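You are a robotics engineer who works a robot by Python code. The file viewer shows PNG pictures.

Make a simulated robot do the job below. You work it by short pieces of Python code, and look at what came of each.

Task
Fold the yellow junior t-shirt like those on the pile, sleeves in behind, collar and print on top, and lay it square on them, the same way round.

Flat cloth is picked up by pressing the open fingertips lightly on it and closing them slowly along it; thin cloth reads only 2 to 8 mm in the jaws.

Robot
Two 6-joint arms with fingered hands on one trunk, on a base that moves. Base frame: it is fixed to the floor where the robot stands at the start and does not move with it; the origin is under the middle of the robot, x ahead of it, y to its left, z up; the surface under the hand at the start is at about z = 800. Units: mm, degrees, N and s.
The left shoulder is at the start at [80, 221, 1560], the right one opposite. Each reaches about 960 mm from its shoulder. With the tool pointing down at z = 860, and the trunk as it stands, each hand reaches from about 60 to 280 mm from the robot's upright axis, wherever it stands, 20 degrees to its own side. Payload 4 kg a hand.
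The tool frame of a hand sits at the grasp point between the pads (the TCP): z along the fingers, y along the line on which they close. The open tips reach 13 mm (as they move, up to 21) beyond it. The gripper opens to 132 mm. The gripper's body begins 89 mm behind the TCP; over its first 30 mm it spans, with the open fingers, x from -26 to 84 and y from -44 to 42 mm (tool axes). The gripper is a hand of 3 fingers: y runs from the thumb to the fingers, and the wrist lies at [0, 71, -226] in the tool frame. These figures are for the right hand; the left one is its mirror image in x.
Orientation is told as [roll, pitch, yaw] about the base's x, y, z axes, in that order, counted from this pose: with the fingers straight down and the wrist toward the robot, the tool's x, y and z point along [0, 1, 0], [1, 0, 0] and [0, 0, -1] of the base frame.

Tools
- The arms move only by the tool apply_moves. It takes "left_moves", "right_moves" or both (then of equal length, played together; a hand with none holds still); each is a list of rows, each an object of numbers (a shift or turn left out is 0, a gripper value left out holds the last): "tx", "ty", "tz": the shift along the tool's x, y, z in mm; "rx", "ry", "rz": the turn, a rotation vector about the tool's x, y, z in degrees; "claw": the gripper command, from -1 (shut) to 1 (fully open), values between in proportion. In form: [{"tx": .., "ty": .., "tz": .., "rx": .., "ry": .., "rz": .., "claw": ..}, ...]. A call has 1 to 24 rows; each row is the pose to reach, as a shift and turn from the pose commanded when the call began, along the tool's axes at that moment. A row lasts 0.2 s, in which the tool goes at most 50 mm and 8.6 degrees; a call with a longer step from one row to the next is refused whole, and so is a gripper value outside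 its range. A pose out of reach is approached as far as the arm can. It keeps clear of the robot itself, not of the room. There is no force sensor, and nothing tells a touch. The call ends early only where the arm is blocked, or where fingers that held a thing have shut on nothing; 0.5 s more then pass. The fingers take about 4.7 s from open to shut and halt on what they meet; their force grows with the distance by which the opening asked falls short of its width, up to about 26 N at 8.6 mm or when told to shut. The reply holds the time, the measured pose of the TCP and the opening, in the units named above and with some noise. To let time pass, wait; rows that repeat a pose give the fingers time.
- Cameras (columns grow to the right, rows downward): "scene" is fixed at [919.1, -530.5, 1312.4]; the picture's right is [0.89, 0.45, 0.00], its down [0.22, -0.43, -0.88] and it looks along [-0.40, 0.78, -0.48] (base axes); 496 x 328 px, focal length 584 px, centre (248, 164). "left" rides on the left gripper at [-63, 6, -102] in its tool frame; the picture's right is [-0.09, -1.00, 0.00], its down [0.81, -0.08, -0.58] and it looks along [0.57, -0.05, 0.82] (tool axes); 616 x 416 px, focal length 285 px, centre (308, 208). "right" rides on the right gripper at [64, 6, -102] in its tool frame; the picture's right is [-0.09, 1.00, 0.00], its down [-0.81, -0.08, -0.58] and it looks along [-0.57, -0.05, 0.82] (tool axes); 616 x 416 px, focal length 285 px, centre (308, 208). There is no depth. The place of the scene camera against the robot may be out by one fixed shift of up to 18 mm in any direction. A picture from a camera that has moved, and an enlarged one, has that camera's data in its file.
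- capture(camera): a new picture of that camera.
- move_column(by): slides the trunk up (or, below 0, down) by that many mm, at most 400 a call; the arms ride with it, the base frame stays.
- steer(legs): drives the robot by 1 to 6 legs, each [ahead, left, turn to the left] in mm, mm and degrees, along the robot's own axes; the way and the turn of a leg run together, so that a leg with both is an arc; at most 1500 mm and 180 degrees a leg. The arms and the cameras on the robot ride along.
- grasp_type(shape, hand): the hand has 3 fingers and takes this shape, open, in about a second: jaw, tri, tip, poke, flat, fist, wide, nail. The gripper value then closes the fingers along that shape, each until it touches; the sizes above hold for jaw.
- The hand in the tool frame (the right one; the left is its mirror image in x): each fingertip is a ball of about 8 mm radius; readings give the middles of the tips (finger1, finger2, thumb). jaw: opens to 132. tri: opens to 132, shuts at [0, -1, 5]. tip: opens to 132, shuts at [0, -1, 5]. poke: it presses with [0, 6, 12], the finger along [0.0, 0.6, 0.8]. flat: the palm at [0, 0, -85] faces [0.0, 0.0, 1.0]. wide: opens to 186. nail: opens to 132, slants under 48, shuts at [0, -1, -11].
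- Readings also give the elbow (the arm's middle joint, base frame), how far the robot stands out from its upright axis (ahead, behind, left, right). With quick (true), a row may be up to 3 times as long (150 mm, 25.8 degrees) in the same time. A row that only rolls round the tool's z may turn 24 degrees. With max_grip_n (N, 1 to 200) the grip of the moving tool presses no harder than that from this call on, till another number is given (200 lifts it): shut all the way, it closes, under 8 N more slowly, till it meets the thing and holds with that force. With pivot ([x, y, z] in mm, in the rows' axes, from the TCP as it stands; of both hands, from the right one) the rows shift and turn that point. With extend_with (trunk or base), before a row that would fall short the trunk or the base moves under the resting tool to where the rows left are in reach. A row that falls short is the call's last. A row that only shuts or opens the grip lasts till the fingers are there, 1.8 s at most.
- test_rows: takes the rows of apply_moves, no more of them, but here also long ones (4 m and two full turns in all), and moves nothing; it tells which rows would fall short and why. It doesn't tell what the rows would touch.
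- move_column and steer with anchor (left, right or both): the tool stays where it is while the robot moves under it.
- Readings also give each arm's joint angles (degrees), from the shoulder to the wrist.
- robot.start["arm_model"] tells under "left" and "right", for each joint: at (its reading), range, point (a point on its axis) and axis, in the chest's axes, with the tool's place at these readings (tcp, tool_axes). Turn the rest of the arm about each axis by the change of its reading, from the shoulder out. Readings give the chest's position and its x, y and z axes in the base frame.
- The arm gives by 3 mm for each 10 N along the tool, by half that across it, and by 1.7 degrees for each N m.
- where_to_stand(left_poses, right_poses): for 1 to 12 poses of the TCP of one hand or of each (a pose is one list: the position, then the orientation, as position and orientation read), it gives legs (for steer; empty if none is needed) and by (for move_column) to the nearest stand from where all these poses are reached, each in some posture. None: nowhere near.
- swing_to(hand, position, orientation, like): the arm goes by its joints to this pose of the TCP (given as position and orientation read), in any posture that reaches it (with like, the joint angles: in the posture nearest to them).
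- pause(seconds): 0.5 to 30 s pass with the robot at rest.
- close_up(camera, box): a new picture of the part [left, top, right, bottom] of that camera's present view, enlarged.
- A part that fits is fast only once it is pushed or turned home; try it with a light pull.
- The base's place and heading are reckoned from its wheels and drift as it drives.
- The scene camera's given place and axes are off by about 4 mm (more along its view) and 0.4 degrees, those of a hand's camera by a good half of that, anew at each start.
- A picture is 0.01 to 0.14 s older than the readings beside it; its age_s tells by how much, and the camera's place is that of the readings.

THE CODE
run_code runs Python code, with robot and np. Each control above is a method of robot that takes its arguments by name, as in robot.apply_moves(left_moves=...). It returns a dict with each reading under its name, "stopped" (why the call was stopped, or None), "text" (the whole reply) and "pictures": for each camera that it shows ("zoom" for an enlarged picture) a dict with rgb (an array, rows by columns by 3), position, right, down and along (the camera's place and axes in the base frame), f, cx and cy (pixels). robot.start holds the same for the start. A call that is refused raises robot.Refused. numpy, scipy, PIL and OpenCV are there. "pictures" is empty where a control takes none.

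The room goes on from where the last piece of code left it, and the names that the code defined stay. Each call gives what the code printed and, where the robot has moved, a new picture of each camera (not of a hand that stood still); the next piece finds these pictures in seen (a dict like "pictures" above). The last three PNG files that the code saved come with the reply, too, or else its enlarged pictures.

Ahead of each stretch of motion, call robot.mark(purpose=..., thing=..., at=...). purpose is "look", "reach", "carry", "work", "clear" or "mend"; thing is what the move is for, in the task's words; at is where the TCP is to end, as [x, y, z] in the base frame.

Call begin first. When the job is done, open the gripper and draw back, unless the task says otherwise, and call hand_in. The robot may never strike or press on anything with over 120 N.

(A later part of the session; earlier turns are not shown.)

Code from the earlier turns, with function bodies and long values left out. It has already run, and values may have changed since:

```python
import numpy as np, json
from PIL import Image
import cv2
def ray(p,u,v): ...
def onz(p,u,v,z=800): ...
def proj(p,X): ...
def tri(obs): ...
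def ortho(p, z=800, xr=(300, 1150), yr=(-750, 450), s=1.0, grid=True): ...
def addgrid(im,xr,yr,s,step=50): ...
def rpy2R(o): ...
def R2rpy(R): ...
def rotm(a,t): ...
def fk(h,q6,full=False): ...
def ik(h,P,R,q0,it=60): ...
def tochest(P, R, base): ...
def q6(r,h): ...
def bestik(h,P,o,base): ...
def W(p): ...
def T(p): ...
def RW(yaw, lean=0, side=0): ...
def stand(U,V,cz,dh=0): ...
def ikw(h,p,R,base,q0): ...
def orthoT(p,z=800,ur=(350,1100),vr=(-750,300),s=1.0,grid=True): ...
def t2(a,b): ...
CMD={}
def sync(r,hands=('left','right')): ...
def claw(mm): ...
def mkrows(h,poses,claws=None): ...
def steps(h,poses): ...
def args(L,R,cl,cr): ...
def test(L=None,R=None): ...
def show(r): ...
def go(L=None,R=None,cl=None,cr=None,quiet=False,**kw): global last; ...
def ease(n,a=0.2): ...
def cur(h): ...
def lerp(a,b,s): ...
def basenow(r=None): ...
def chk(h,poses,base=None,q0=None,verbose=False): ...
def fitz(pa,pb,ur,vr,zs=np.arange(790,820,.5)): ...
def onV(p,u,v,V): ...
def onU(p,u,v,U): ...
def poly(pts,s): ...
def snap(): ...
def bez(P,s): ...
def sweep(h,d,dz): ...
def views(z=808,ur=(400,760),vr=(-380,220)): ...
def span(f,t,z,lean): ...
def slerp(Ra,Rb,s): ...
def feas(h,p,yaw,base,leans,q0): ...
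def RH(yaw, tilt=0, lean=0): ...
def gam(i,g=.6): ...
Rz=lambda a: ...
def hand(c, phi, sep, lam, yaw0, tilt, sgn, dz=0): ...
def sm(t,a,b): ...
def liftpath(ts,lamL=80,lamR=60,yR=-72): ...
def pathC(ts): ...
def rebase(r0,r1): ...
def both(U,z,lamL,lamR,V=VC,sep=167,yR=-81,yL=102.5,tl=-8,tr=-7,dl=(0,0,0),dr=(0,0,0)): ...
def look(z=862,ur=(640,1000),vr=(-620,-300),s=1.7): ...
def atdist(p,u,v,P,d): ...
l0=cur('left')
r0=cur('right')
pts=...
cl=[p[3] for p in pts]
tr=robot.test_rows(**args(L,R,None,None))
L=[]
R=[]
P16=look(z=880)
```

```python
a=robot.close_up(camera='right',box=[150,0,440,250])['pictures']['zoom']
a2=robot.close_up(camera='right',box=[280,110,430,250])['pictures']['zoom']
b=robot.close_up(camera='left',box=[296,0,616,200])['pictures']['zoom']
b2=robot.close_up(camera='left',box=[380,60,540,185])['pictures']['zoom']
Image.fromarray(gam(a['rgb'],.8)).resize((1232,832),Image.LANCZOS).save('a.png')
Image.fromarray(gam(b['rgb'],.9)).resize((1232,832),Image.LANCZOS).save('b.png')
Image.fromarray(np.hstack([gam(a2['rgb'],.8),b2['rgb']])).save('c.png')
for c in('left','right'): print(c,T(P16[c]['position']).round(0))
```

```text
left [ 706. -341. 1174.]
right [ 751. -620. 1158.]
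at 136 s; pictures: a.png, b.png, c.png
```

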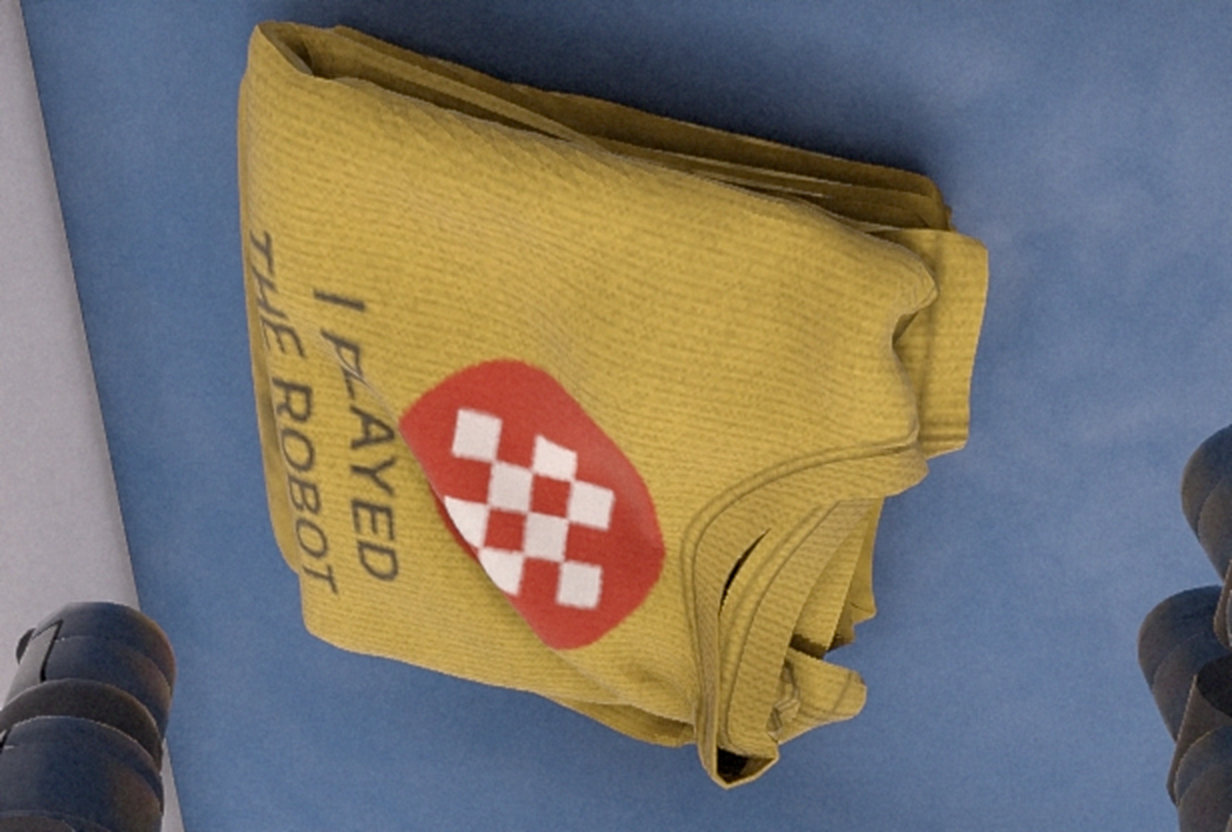

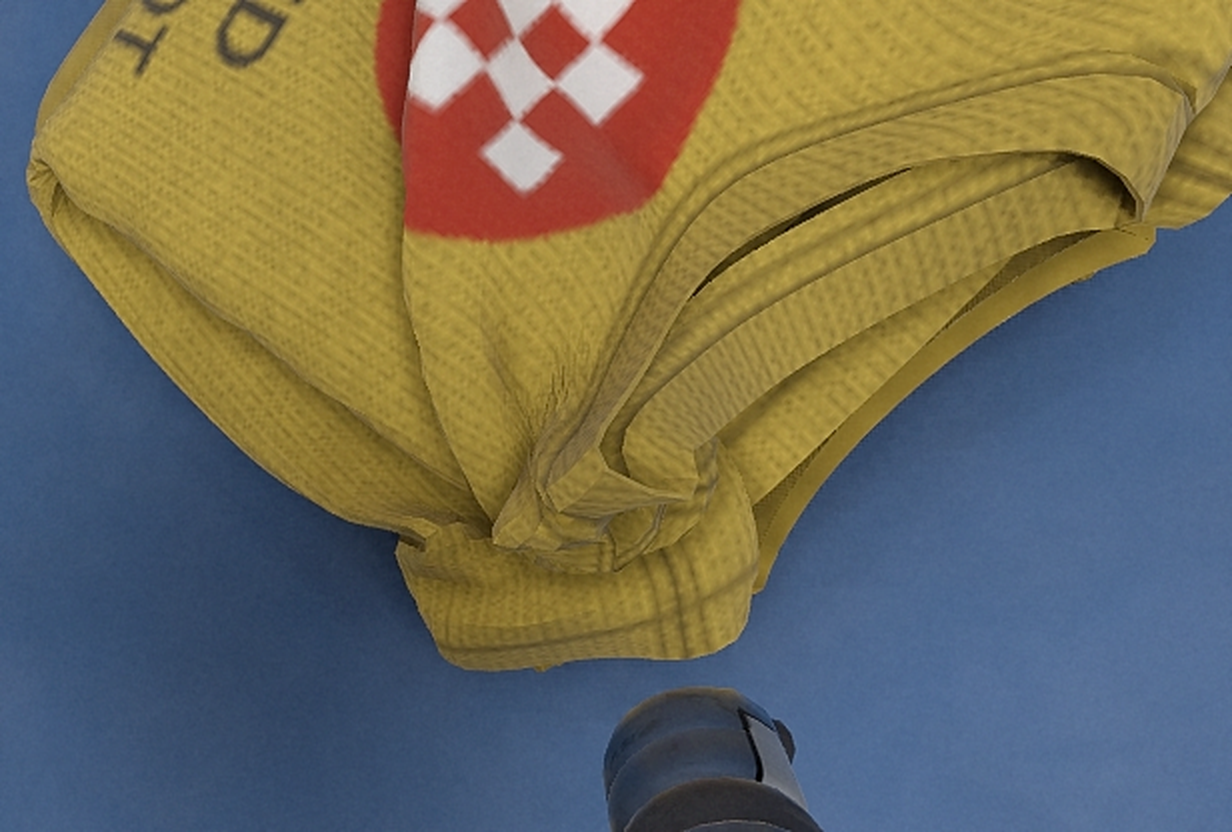

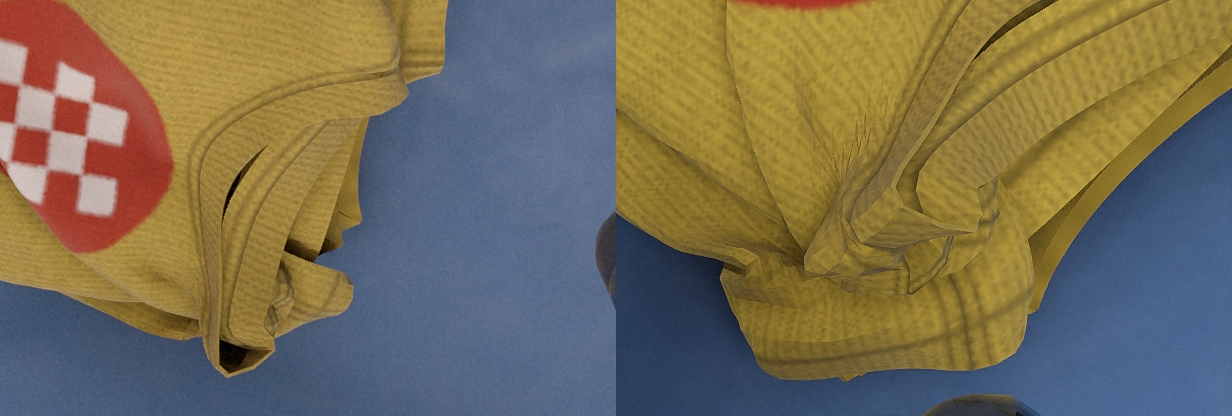

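```python
def tt(pa,pb):
    X,e=tri([(a,pa[0]/2,pa[1]/2),(b,pb[0]/2,pb[1]/2)]);return T(X).round(0),round(e[0],1)
for n,pa,pb in [('white sq near-left',(580,584),(521,157)),('white sq near-right',(590,504),(606,82)),('white sq mid',(545,536),(520,95)),('collar tip left',(727,786),(545,493)),('collar tip right',(926,478),(1140,219)),('collar front mid',(724,603),(695,295)),('T of ROBOT',(331,580),(143,62)),('D',(382,566),(245,40)),('far left corner',(308,630),(35,150)),('hem flap corner',(864,700),(745,625))]:
    print(n,tt(pa,pb))
# plane sweep for a height map
ur=(690,950);vr=(-540,-335);zs=np.arange(850,950,1.5);cost=[]
def feat(i):
    g=i.astype('f4').sum(-1);g=cv2.GaussianBlur(g,(0,0),1.0);m=cv2.GaussianBlur(g,(0,0),7);d=g-m
    return d/np.sqrt(cv2.GaussianBlur(d*d,(0,0),7)+4)
for z in zs:
    A=orthoT(a,z,ur,vr,2.5,False);B=orthoT(b,z,ur,vr,2.5,False)
    cost.append(cv2.GaussianBlur(feat(A)*feat(B)*(B.sum(-1)>0),(0,0),12))
cost=np.array(cost);Z=zs[cost.argmax(0)];C=cost.max(0)
for i in range(20,Z.shape[0],40): print(round(ur[1]-i/2.5),[int(Z[i,j]) if C[i,j]>.3 else 0 for j in range(20,Z.shape[1],40)])
print([round(vr[1]-j/2.5) for j in range(20,Z.shape[1],40)])
```

```text
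white sq near-left (array([ 806., -430.,  895.]), 0.6)
white sq near-right (array([ 808., -455.,  884.]), 0.4)
white sq mid (array([ 820., -441.,  889.]), 1.0)
collar tip left (array([ 739., -380.,  918.]), 3.5)
collar tip right (array([ 708., -496.,  879.]), 0.1)
collar front mid (array([ 757., -434.,  886.]), 0.5)
T of ROBOT (array([ 902., -393.,  889.]), 0.8)
D (array([ 879., -411.,  895.]), 1.1)
far left corner (array([ 915., -359.,  884.]), 0.4)
hem flap corner (array([ 694., -397.,  865.]), 0.1)
942 [0, 851, 0, 0, 0, 0, 0, 0, 0, 0, 0, 0, 0]
926 [0, 0, 0, 0, 0, 0, 0, 0, 0, 0, 0, 0, 0]
910 [0, 0, 893, 890, 0, 850, 0, 0, 0, 0, 0, 0, 0]
894 [874, 886, 875, 0, 0, 0, 0, 0, 0, 0, 0, 0, 0]
878 [869, 886, 886, 904, 895, 0, 0, 0, 0, 0, 0, 0, 0]
862 [866, 886, 856, 878, 878, 0, 0, 850, 0, 0, 0, 0, 0]
846 [865, 886, 886, 878, 0, 0, 0, 0, 0, 0, 0, 0, 0]
830 [862, 886, 0, 0, 0, 902, 901, 884, 0, 0, 0, 0, 0]
814 [862, 0, 0, 0, 0, 899, 893, 883, 0, 0, 0, 0, 0]
798 [859, 0, 0, 895, 901, 898, 916, 884, 0, 0, 0, 0, 0]
782 [928, 0, 0, 0, 0, 896, 890, 884, 0, 0, 0, 0, 0]
766 [925, 883, 0, 854, 890, 887, 883, 884, 884, 0, 0, 0, 0]
750 [0, 0, 898, 0, 902, 896, 889, 887, 0, 0, 0, 0, 0]
734 [0, 0, 892, 0, 0, 893, 881, 0, 884, 893, 895, 0, 0]
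718 [0, 0, 0, 0, 0, 866, 866, 875, 0, 878, 0, 0, 0]
702 [0, 0, 862, 0, 868, 0, 0, 0, 0, 0, 0, 0, 0]
[-343, -359, -375, -391, -407, -423, -439, -455, -471, -487, -503, -519, -535]
at 136 s; pictures: none, as the robot has not moved
```

```python
robot.mark(purpose='mend',thing='yellow junior t-shirt, bunched left shoulder and collar tip',at=W([740,-388,903]).round().tolist())
RLm=RW(8,20)@rotm([0,1,0],np.radians(-4))
s=ease(16,0.25)
L=list(zip(bez([cur('left'),[745,-370,1020],[742,-387,985],[742,-387,948]],s),slerp(CMD['left'][1],RLm,sm(s,.15,1))))
chk('left',L);tr=robot.test_rows(**args(L,None,None,None));print(tr['text'],steps('left',L))
if tr['text'].startswith('every row'):
    r=go(L,None,list(132+(44-132)*(np.arange(16)+1)/16))
    b3=robot.close_up(camera='left',box=[190,20,490,222])['pictures']['zoom']
    a3=robot.close_up(camera='right',box=[260,110,430,260])['pictures']['zoom']
    Image.fromarray(gam(b3['rgb'],.85)).resize((1232,832),Image.LANCZOS).save('b.png')
    Image.fromarray(np.hstack([gam(orthoT(p,912,(690,800),(-450,-340),4),.8) for p in (b2,b3,a2)])).save('c.png')
```

```text
left max err 0.0 min [ -25.   28.   48.   16. -110.   33.] max [ -16.   46.   94.   28. -103.   55.] end [ -25.   46.   48.   16. -108.   33.]
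every row is in reach
left fingertips at the last pose, as now bent (base frame): [[855.0, -286.0, 969.0], [850.0, -263.0, 966.0], [716.0, -312.0, 919.0]] (np.float64(15.120583052674194), np.float64(4.87824331651642))
t 139.9 stopped None chest z 1424.5
  left [ 740.9 -388.1  948.7] cmd [ 742. -387.  948.] [-7.0, -19.6, 15.8] w 44.0 [[-11.9, 28.7, 5.4], [12.3, 29.0, 5.0], [0.0, -30.1, 3.0]] [-24.7, 44.2, 0.0, 52.6, 16.8, -110.4, 33.9]
  right [ 758.8 -546.1 1062.6] cmd [ 759. -545. 1063.] [-2.4, 13.9, -155.6] w 132.0 [[11.8, 75.0, 5.1], [-11.8, 73.4, 5.1], [0.8, -74.9, 4.5]] [6.1, 24.9, 0.0, 100.4, 21.2, -75.0, 161.3]
at 140 s; pictures: scene, left, b.png, c.png
```

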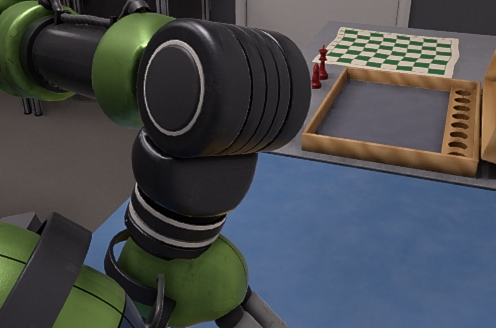

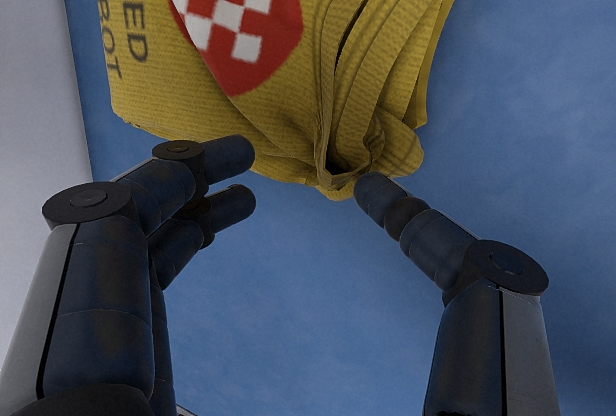

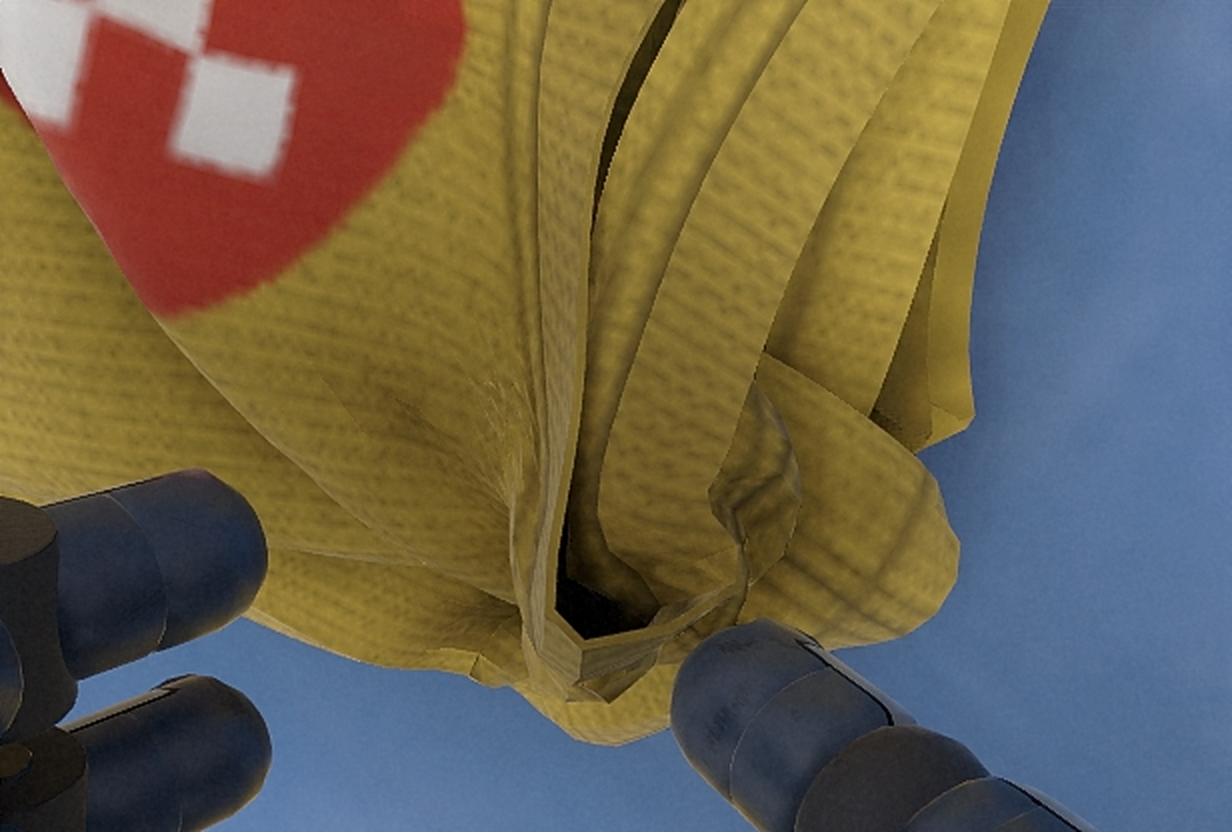

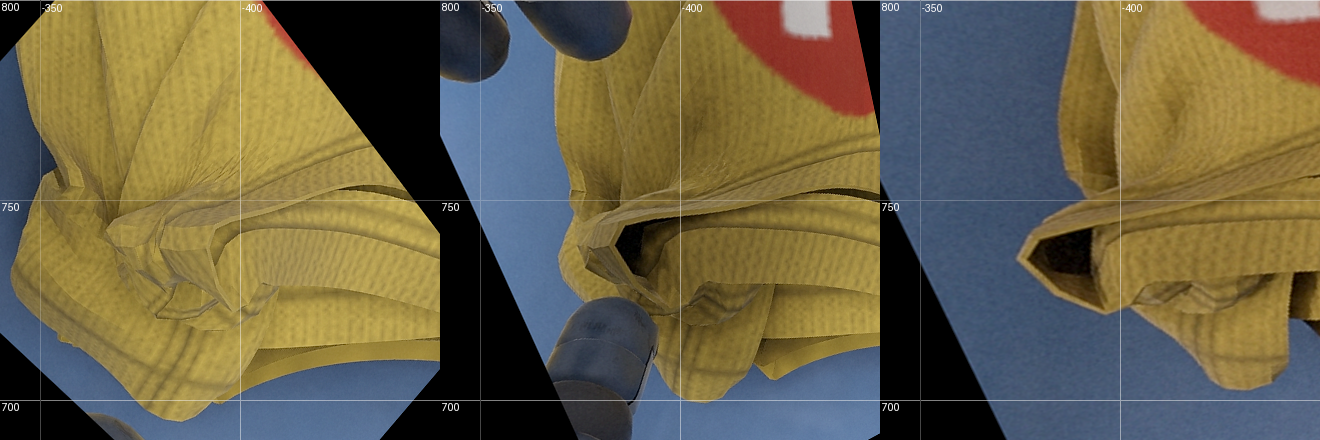

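```python
s=ease(10,0.3)
n=len(s)
zz=np.minimum(1,s*1.7)
L=[(lerp(cur('left'),[737,-385,907],k),RLm) for k in zz]
cl=[44,44,42,40,38,34,29,24,19,14]+[9,4,0,0]
L+=[L[-1]]*4
r=go(L,None,cl,max_grip_n=8)
b3=robot.close_up(camera='left',box=[200,90,440,252])['pictures']['zoom']
Image.fromarray(gam(b3['rgb'],.8)).save('b.png')
```

```text
t 144.3 stopped None chest z 1424.5
  left [ 735.9 -386.2  907.7] cmd [ 737. -385.  907.] [-7.0, -19.6, 15.9] w 8.0 [[-11.7, 9.5, 4.2], [12.3, 8.5, 4.0], [0.0, -7.1, 2.5]] [-24.8, 43.4, 0.0, 47.4, 16.2, -104.5, 32.2]
  right [ 758.8 -546.  1062.6] cmd [ 759. -545. 1063.] [-2.4, 13.9, -155.6] w 132.0 [[11.8, 75.0, 5.1], [-11.8, 73.4, 5.1], [0.8, -74.9, 4.5]] [6.1, 24.9, 0.0, 100.4, 21.2, -75.0, 161.3]
at 144 s; pictures: scene, left, b.png
```

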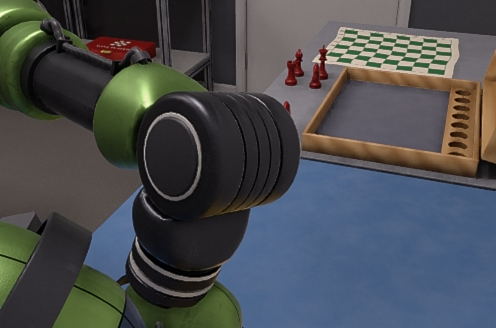

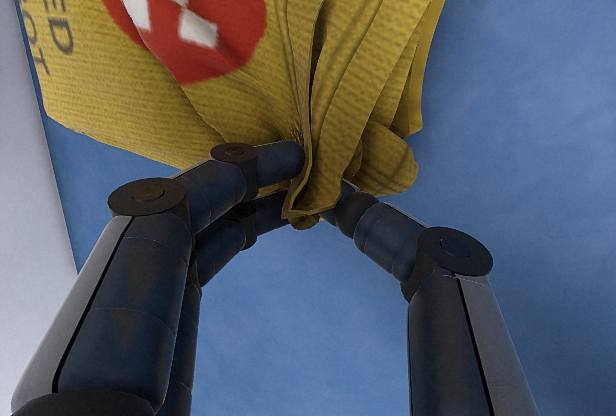

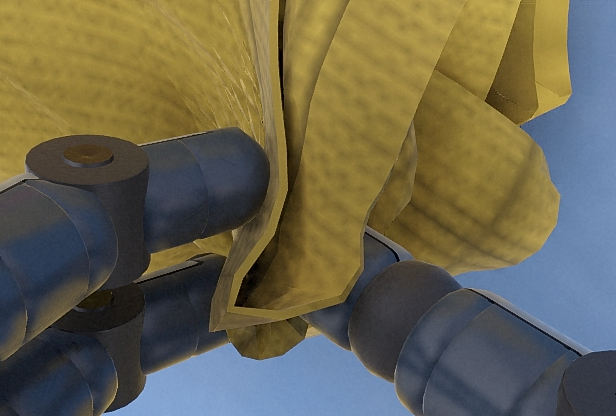

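```python
robot.mark(purpose='mend',thing='yellow junior t-shirt, lay the left shoulder and collar tip flat',at=W([712,-381,884]).round().tolist())
s=ease(12,0.3)
pp=bez([cur('left'),[733,-382,938],[706,-379,920],[711,-381,884]],s)
L=[(p,RW(8,20+28*k)@rotm([0,1,0],np.radians(-4))) for p,k in zip(pp,s)]
chk('left',L);tr=robot.test_rows(**args(L,None,None,None));print(tr['text'])
r=go(L,None)
b3=robot.close_up(camera='left',box=[130,0,470,250])['pictures']['zoom']
a3=robot.close_up(camera='right',box=[150,0,450,260])['pictures']['zoom']
Image.fromarray(gam(b3['rgb'],.8)).resize((1232,832),Image.LANCZOS).save('b.png')
Image.fromarray(gam(a3['rgb'],.8)).resize((1232,832),Image.LANCZOS).save('a.png')
```

```text
left max err 0.0 min [ -31.   21.   44.    3. -104.   31.] max [-25.  45.  75.  16. -84.  34.] end [-31.  21.  75.   3. -84.  34.]
every row is in reach
left fingertips at the last pose, as now bent (base frame): [[761.0, -301.0, 889.0], [757.0, -278.0, 887.0], [748.0, -293.0, 878.0]]
t 147.6 stopped None chest z 1424.6
  left [ 709.7 -382.3  885.3] cmd [ 711. -381.  884.] [-12.9, -47.0, 19.3] w 3.8 [[-12.2, 8.4, 4.6], [12.3, 8.5, 4.0], [0.0, -7.1, 2.5]] [-30.8, 19.9, 0.0, 77.0, 2.9, -85.5, 34.1]
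  right [ 758.8 -546.  1062.6] cmd [ 759. -545. 1063.] [-2.4, 13.9, -155.6] w 132.0 [[11.8, 75.0, 5.1], [-11.8, 73.4, 5.1], [0.8, -74.9, 4.5]] [6.1, 24.9, 0.0, 100.2, 21.2, -74.9, 161.3]
at 148 s; pictures: scene, left, b.png, a.png
```

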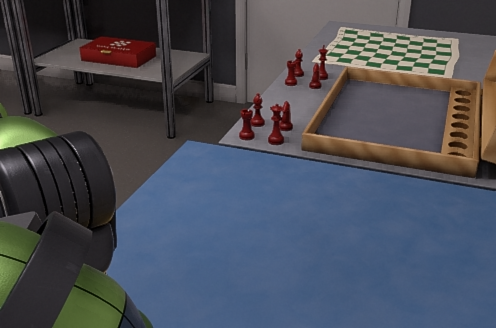

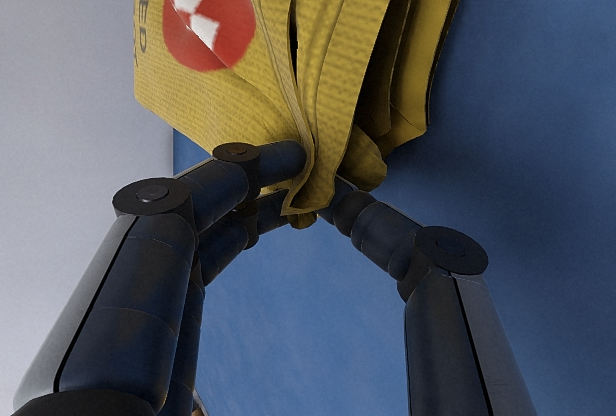

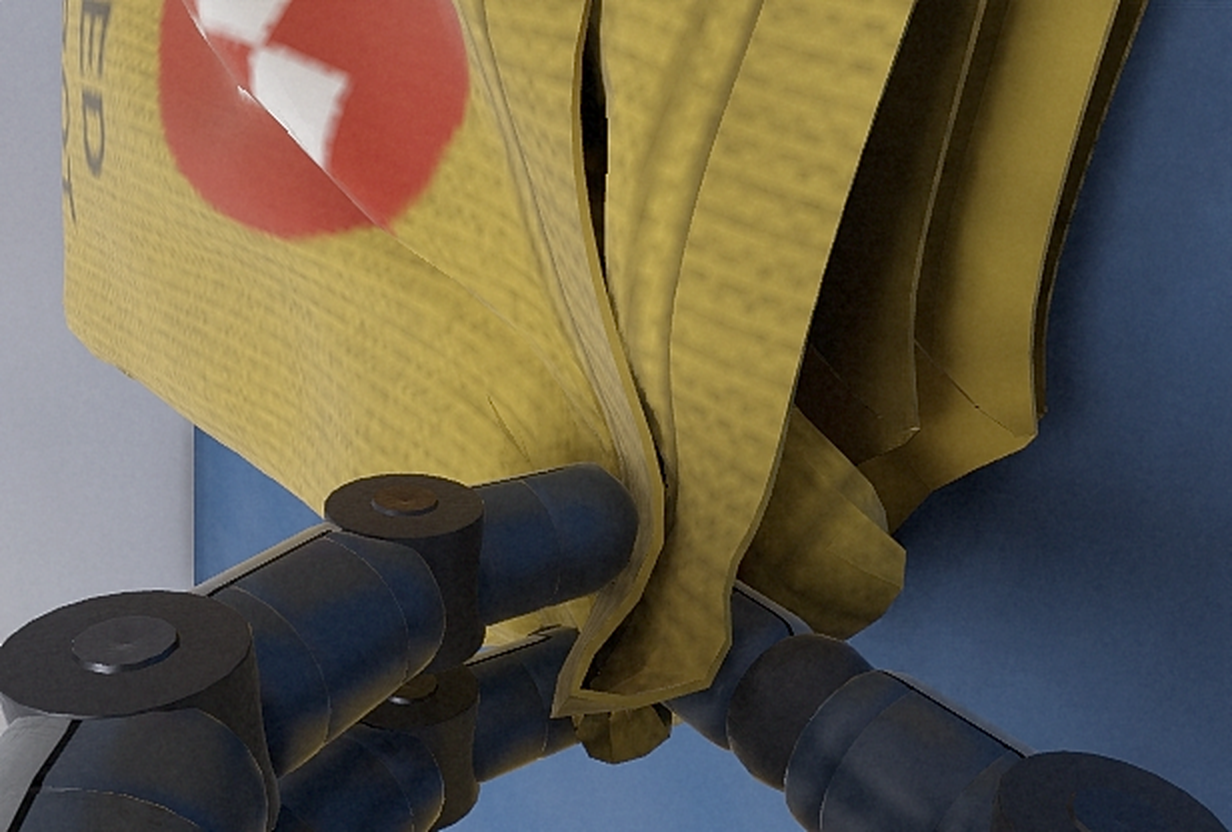

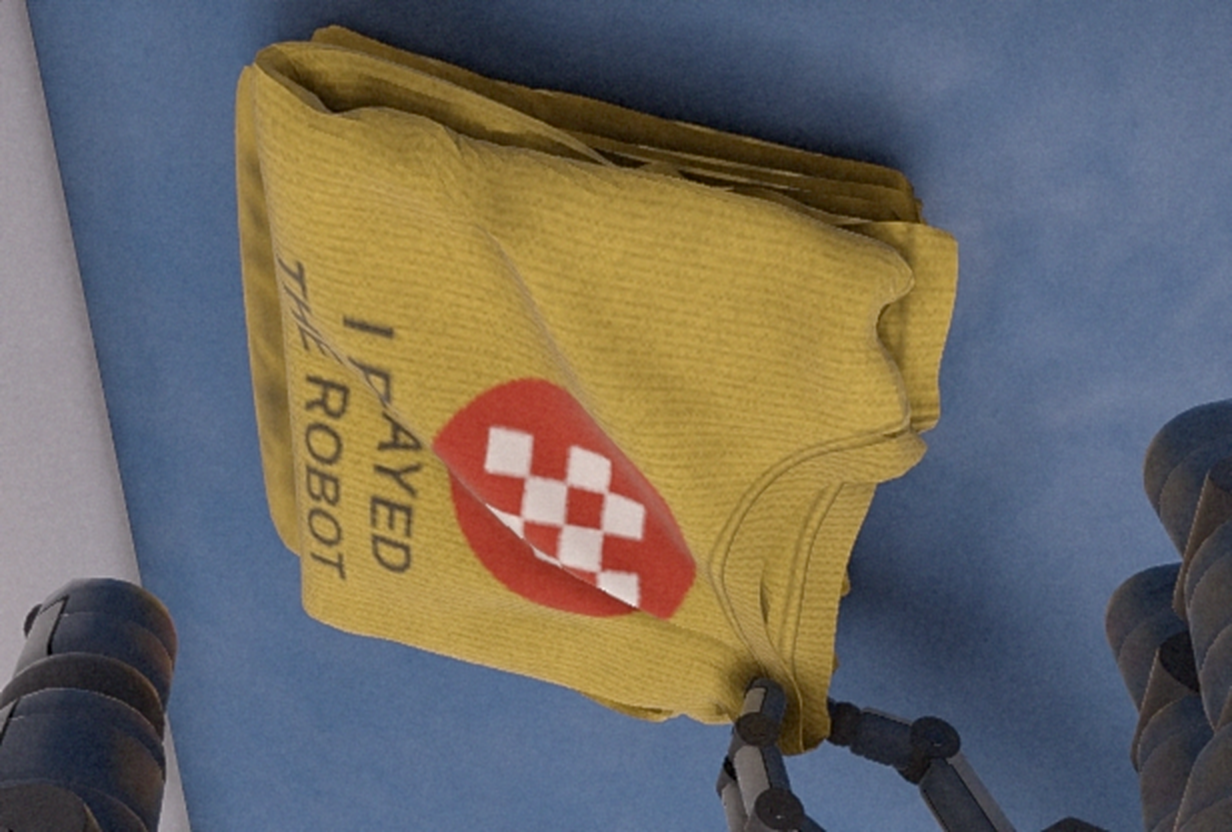

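```python
robot.mark(purpose='clear',thing='yellow junior t-shirt',at=W([700,-300,1050]).round().tolist())
l0=cur('left')
pts=[(3,-2,0,0),(6,-4,0,3),(8,-5,2,9),(9,-5,4,15),(9,-5,6,21),(6,-5,8,26),(-2,-5,8,30),(-14,-5,8,33),(-28,-4,10,37),(-40,-2,18,42),(-48,4,36,48),(-50,14,62,54),(-46,28,92,60),(-38,44,120,66),(-28,60,143,72),(-19,72,158,78),(-13,79,165,84),(-11,81,167,90)]
L=[(l0+p[:3],RW(8+25*max(0,p[1])/81,48-8*max(0,p[1])/81)@rotm([0,1,0],np.radians(-4))) for p in pts]
chk('left',L);tr=robot.test_rows(**args(L,None,None,None));print(tr['text'],steps('left',L))
r=go(L,None,[p[3] for p in pts],max_grip_n=200)
P17=look(z=884)
a=robot.close_up(camera='right',box=[150,0,440,250])['pictures']['zoom']
Image.fromarray(gam(a['rgb'],.8)).resize((1232,832),Image.LANCZOS).save('b.png')
```

```text
left max err 0.0 min [ -33.   14.   72.    2. -110.   33.] max [-19.  23. 104.  21. -84.  52.] end [ -19.   21.  104.   21. -110.   52.]
every row is in reach
left fingertips at the last pose, as now bent (base frame): [[745.0, -216.0, 1057.0], [733.0, -197.0, 1048.0], [728.0, -216.0, 1046.0]] (np.float64(33.346664001066124), np.float64(5.184800928646717))
t 151.7 stopped None chest z 1424.5
  left [ 698.8 -300.7 1051.8] cmd [ 700. -300. 1051.] [-28.6, -32.2, 47.4] w 89.2 [[-11.9, 53.8, 5.1], [11.9, 52.4, 5.0], [0.4, -53.8, 3.9]] [-18.9, 20.6, 0.0, 105.6, 21.8, -111.1, 52.8]
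  right [ 758.8 -545.7 1062.7] cmd [ 759. -545. 1063.] [-2.4, 13.9, -155.6] w 132.0 [[11.8, 75.0, 5.1], [-11.8, 73.4, 5.1], [0.8, -74.9, 4.5]] [6.1, 24.9, 0.0, 100.2, 21.2, -74.9, 161.3]
at 152 s; pictures: scene, left, a.png, c.png, b.png
```

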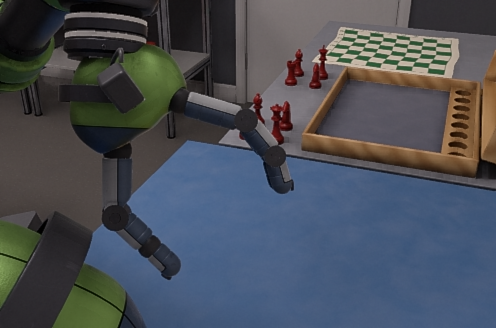

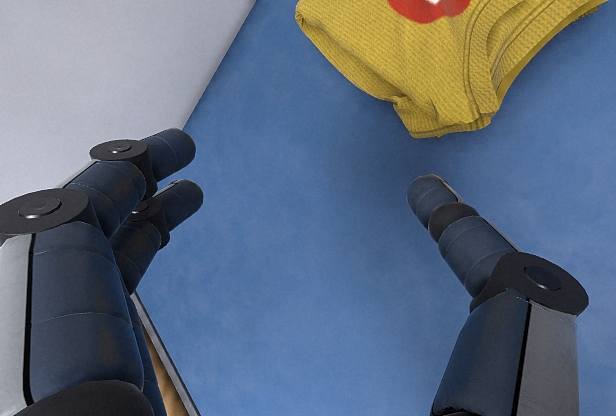

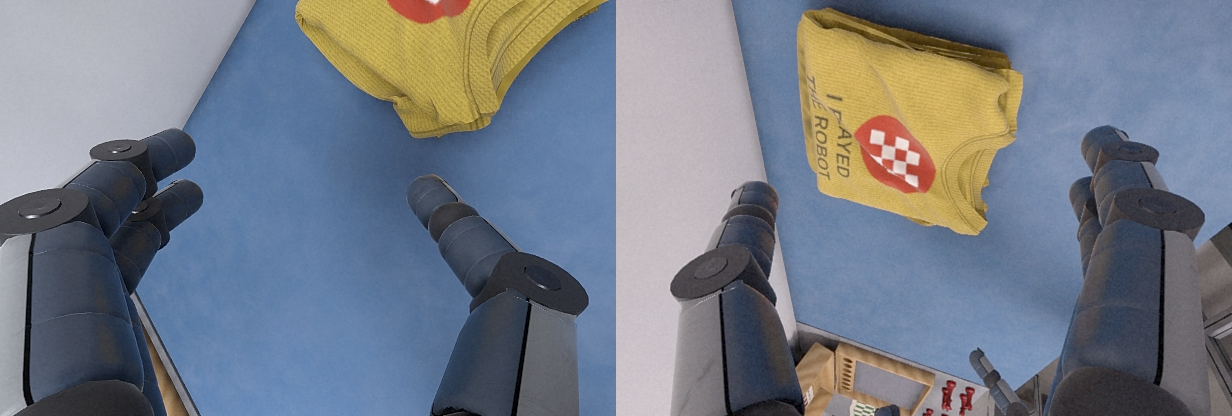

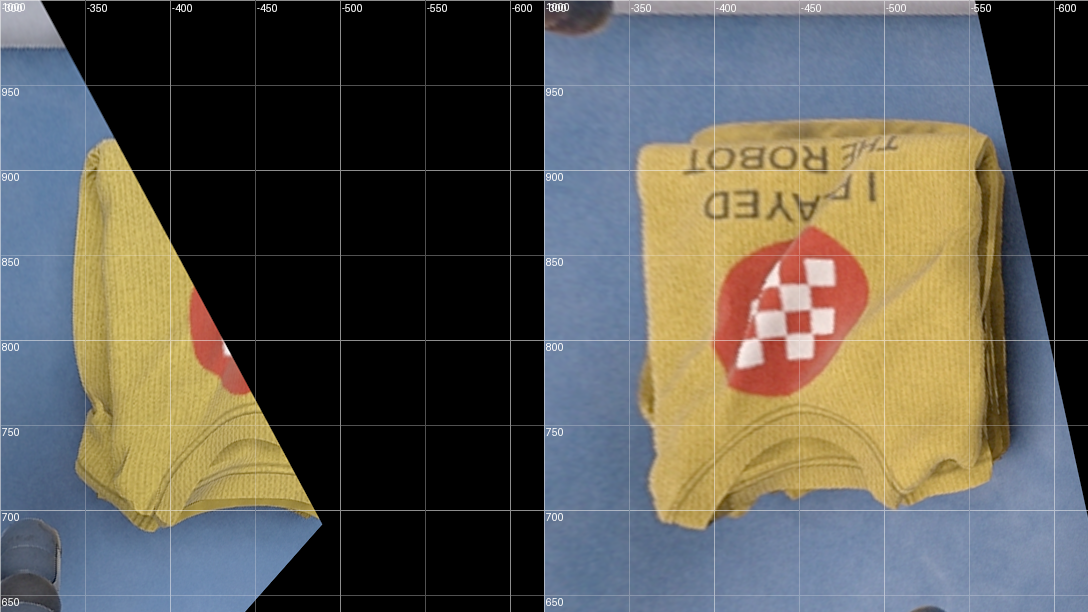

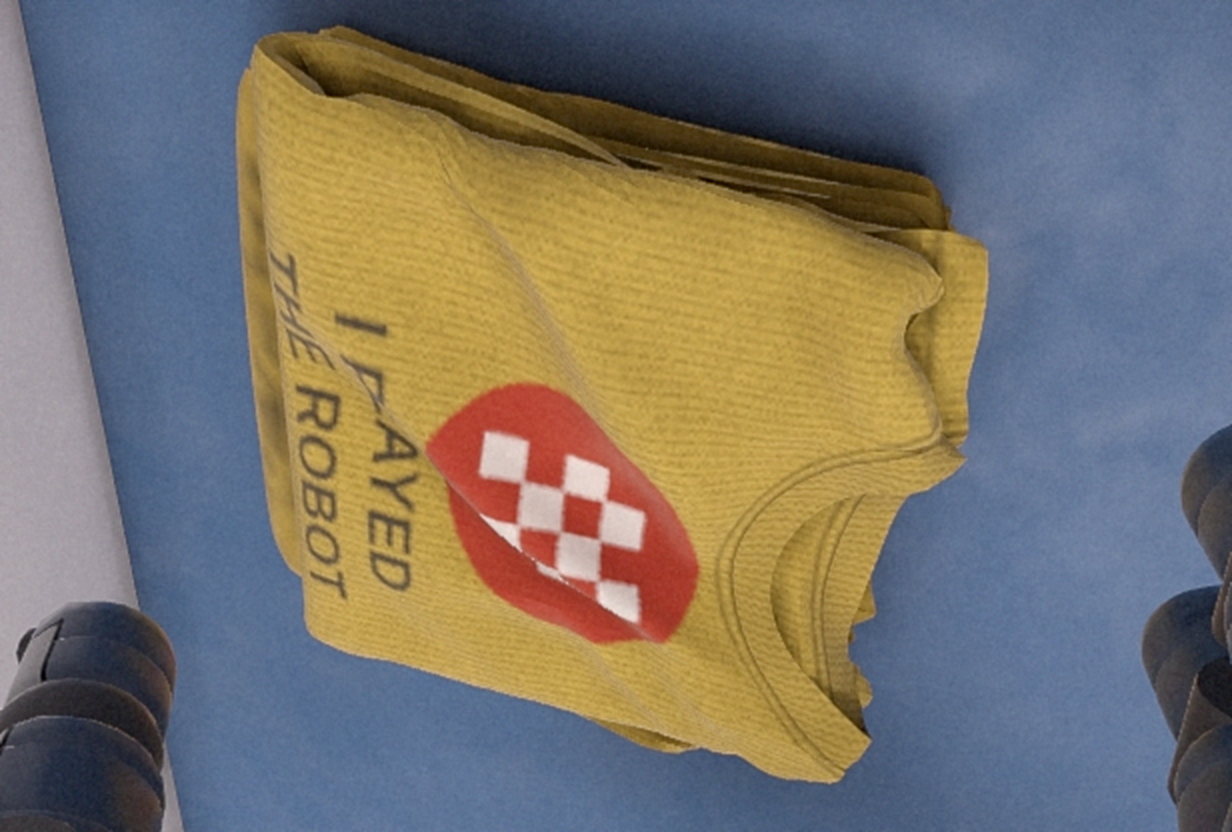

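```python
robot.mark(purpose='reach',thing='yellow junior t-shirt, far left part, to square it on the pile',at=W([892,-397,888]).round().tolist())
RP=RW(-158,27)
s=ease(24,0.25)
R=list(zip(bez([cur('right'),[850,-450,1040],[890,-397,970],[890,-397,887]],s),slerp(CMD['right'][1],RP,s*1.2)))
chk('right',R+[([916,-397,883],RP)]);tr=robot.test_rows(**args(None,R,None,None));print(tr['text'],steps('right',R))
```

```text
right max err 0.8 min [-11.  25.  12.  10. -74.  75.] max [  6.  53.  98.  92.  -4. 161.] end [-10.  53.  12.  92.  -4.  75.]
every row is in reach
right fingertips at the last pose, as now bent (base frame): [[882.0, -332.0, 852.0], [872.0, -310.0, 848.0], [992.0, -250.0, 913.0]] (np.float64(18.889953299211584), np.float64(1.1031578697286613))
at 152 s; pictures: scene
```

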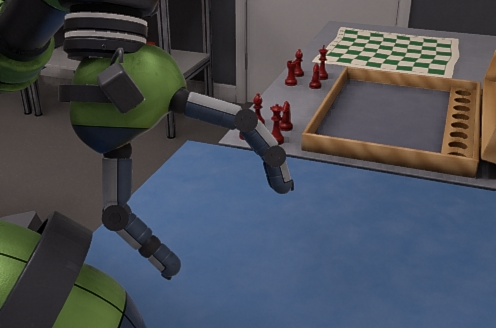

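```python
b=basenow();b[3]-=70
RP=RW(-156,22)
chk('right',[([760,-545,993],CMD['right'][1]),([850,-450,970],RP),([890,-397,887],RP),([918,-397,883],RP)],b,verbose=True)
r=robot.move_column(by=-70);last=r
for h in CMD: CMD[h]=(CMD[h][0]+[0,0,-70],CMD[h][1])
s=ease(24,0.25)
R=list(zip(bez([cur('right'),[840,-460,1005],[890,-397,985],[890,-397,888]],s),slerp(CMD['right'][1],RP,s*1.2)))
chk('right',R);tr=robot.test_rows(**args(None,R,None,None));print(tr['text'],steps('right',R))
if tr['text'].startswith('every row'):
    r=go(None,R,None,12)
```

```text
right max err 0.0 min [-10.  26.  41.  11. -74. 154.] max [  6.  46.  98.  22. -27. 161.] end [-10.  46.  41.  14. -27. 154.]
[[  6.  26.  98.  22. -74. 161.   0.]
 [ -6.  32.  80.  13. -53. 157.   0.]
 [-10.  39.  55.  11. -34. 157.   0.]
 [-10.  46.  41.  14. -27. 154.   0.]]
right max err 0.0 min [-10.  26.  55.  10. -74. 158.] max [  6.  39.  99.  22. -34. 162.] end [-10.  39.  55.  11. -34. 158.]
every row is in reach
right fingertips at the last pose, as now bent (base frame): [[881.0, -334.0, 859.0], [870.0, -313.0, 855.0], [993.0, -247.0, 909.0]] (np.float64(16.887175345533887), np.float64(0.8973199953736614))
t 158.6 stopped None chest z 1353.1
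  left [ 698.5 -299.9  981.9] cmd [ 700. -300.  981.] [-28.6, -32.2, 47.4] w 89.2 [[-11.9, 53.8, 5.1], [11.9, 52.4, 5.0], [0.4, -53.8, 3.9]] [-18.8, 20.7, 0.0, 105.8, 21.9, -111.3, 52.8]
  right [ 890.1 -398.5  888.7] cmd [ 890. -397.  888.] [9.3, 19.7, -147.4] w 12.0 [[12.0, 13.3, 4.7], [-12.3, 13.0, 4.8], [-0.8, -15.2, 4.1]] [-10.6, 37.9, 0.0, 57.7, 10.0, -35.7, 158.4]
at 159 s; pictures: scene, right, left
```

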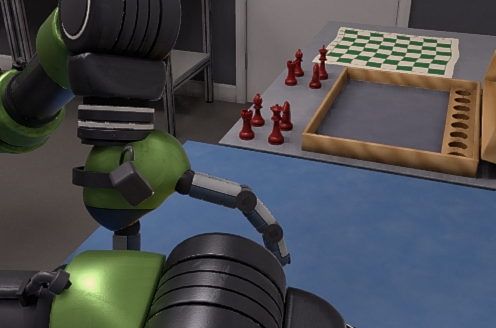

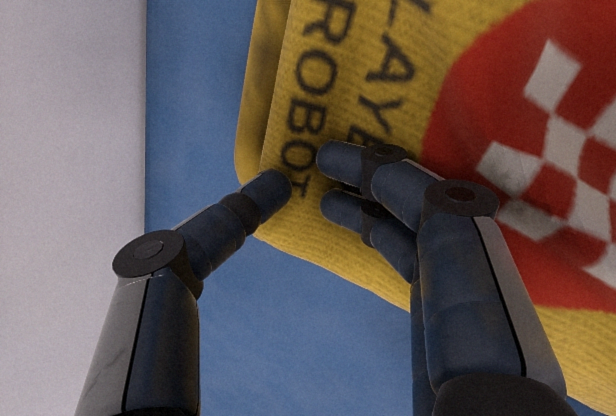

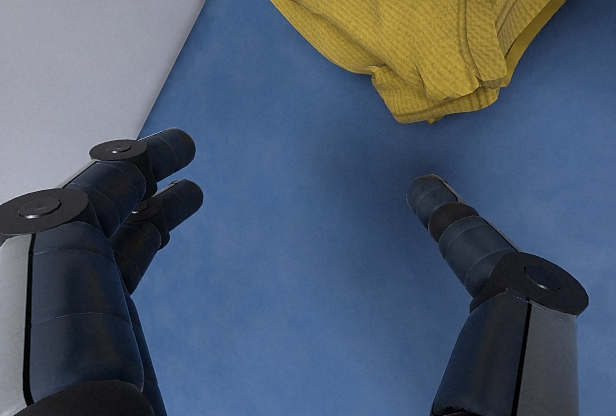

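```python
robot.mark(purpose='work',thing='yellow junior t-shirt, slide it square on the pile',at=W([914,-399,885]).round().tolist())
Pa=snap()
R=[([890,-397,886.5],RP),([890,-397,885],RP)]+[([890+13*k,-397-1.5*k,885],RP) for k in ease(6,0.3)]
r=go(None,R)
Pb=snap()
Image.fromarray(np.vstack([np.hstack([gam(orthoT(P[c],z,(660,980),(-560,-320),1.8),.7) for c,z in(('left',872),('right',855),('right',884))]) for P in (Pa,Pb)])).save('c.png')
```

```text
t 160.9 stopped None chest z 1353.1
  left [ 698.3 -300.   981.9] cmd [ 700. -300.  981.] [-28.7, -32.2, 47.4] w 89.2 [[-11.9, 53.8, 5.1], [11.9, 52.4, 5.0], [0.4, -53.8, 3.9]] [-18.8, 20.8, 0.0, 105.5, 21.8, -111.1, 52.7]
  right [ 901.6 -398.7  887.7] cmd [ 903.  -398.5  885. ] [9.1, 19.6, -147.4] w 11.8 [[12.1, 13.8, 6.4], [-12.1, 13.7, 5.2], [-0.8, -15.2, 4.1]] [-10.3, 40.8, 0.0, 52.4, 11.3, -33.5, 157.1]
at 161 s; pictures: scene, right, c.png
```

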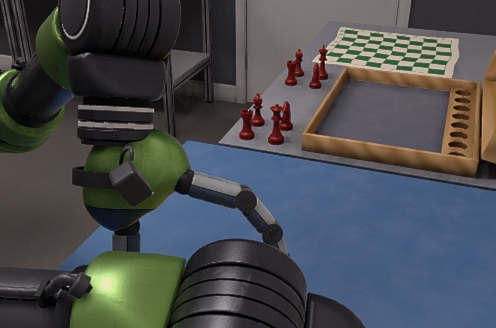

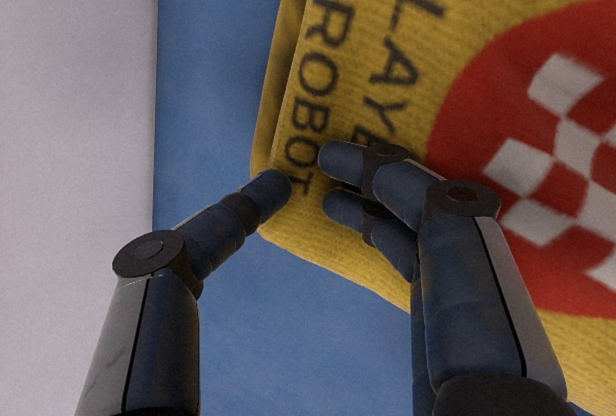

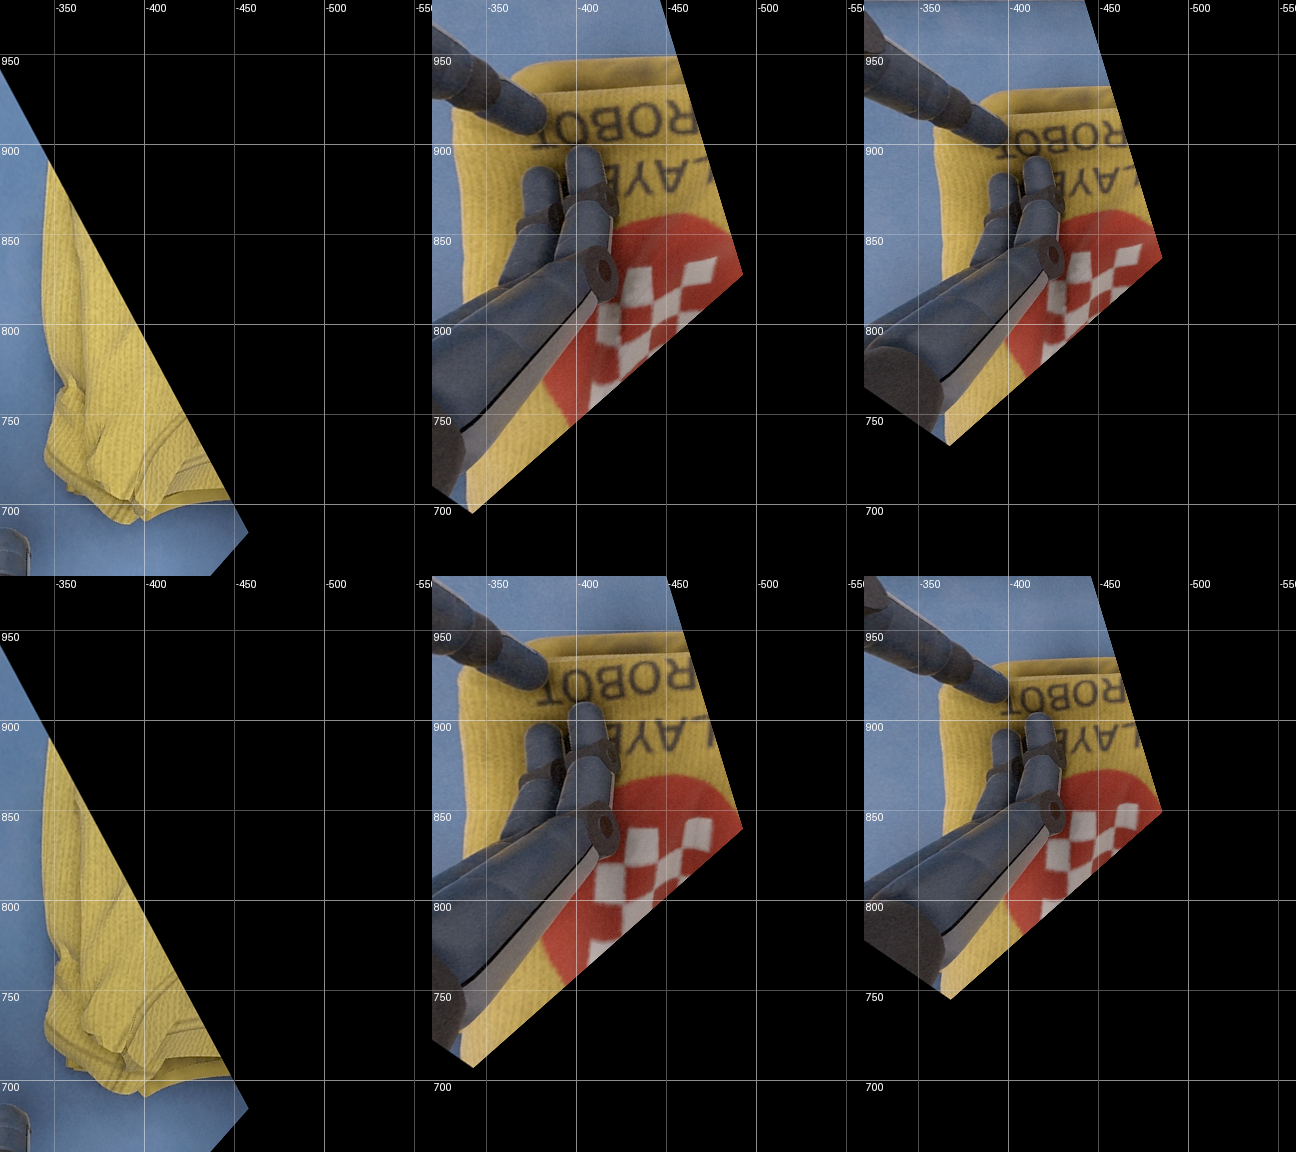

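```python
R=[([903+9*k,-398.5-1.5*k,885],RP) for k in ease(5,0.3)]
r=go(None,R,quiet=True)
robot.mark(purpose='clear',thing='yellow junior t-shirt',at=W([770,-545,1080]).round().tolist())
s=ease(22,0.25)
R=list(zip(bez([cur('right'),[910,-400,990],[850,-480,1070],[775,-545,1075]],s),slerp(RP,RW(-160,14),s)))
chk('right',R)
cl=[12,12,12]+list(12+120*(np.arange(19)+1)/19)
r=go(None,R,None,cl)
P18=look(z=884)
a=robot.close_up(camera='right',box=[150,0,440,250])['pictures']['zoom']
Image.fromarray(gam(a['rgb'],.8)).resize((1232,832),Image.LANCZOS).save('b.png')
```

```text
right max err 0.0 min [-10.  34.  45.  10. -83. 155.] max [  4.  44. 101.  16. -30. 161.] end [  4.  34. 101.  16. -83. 160.]
t 167.3 stopped None chest z 1353.0
  left [ 699.1 -300.5  981.5] cmd [ 700. -300.  981.] [-28.6, -32.2, 47.4] w 89.2 [[-11.9, 53.8, 5.1], [11.9, 52.4, 5.0], [0.4, -53.8, 3.9]] [-18.9, 20.8, 0.0, 105.7, 21.8, -111.2, 52.7]
  right [ 775.1 -545.9 1074.8] cmd [ 775. -545. 1075.] [5.1, 13.0, -152.2] w 131.5 [[12.1, 74.7, 4.5], [-11.7, 74.0, 4.7], [-0.3, -75.2, 4.4]] [3.5, 33.4, 0.0, 102.4, 15.4, -84.3, 160.3]
at 167 s; pictures: scene, right, a.png, c.png, b.png
```

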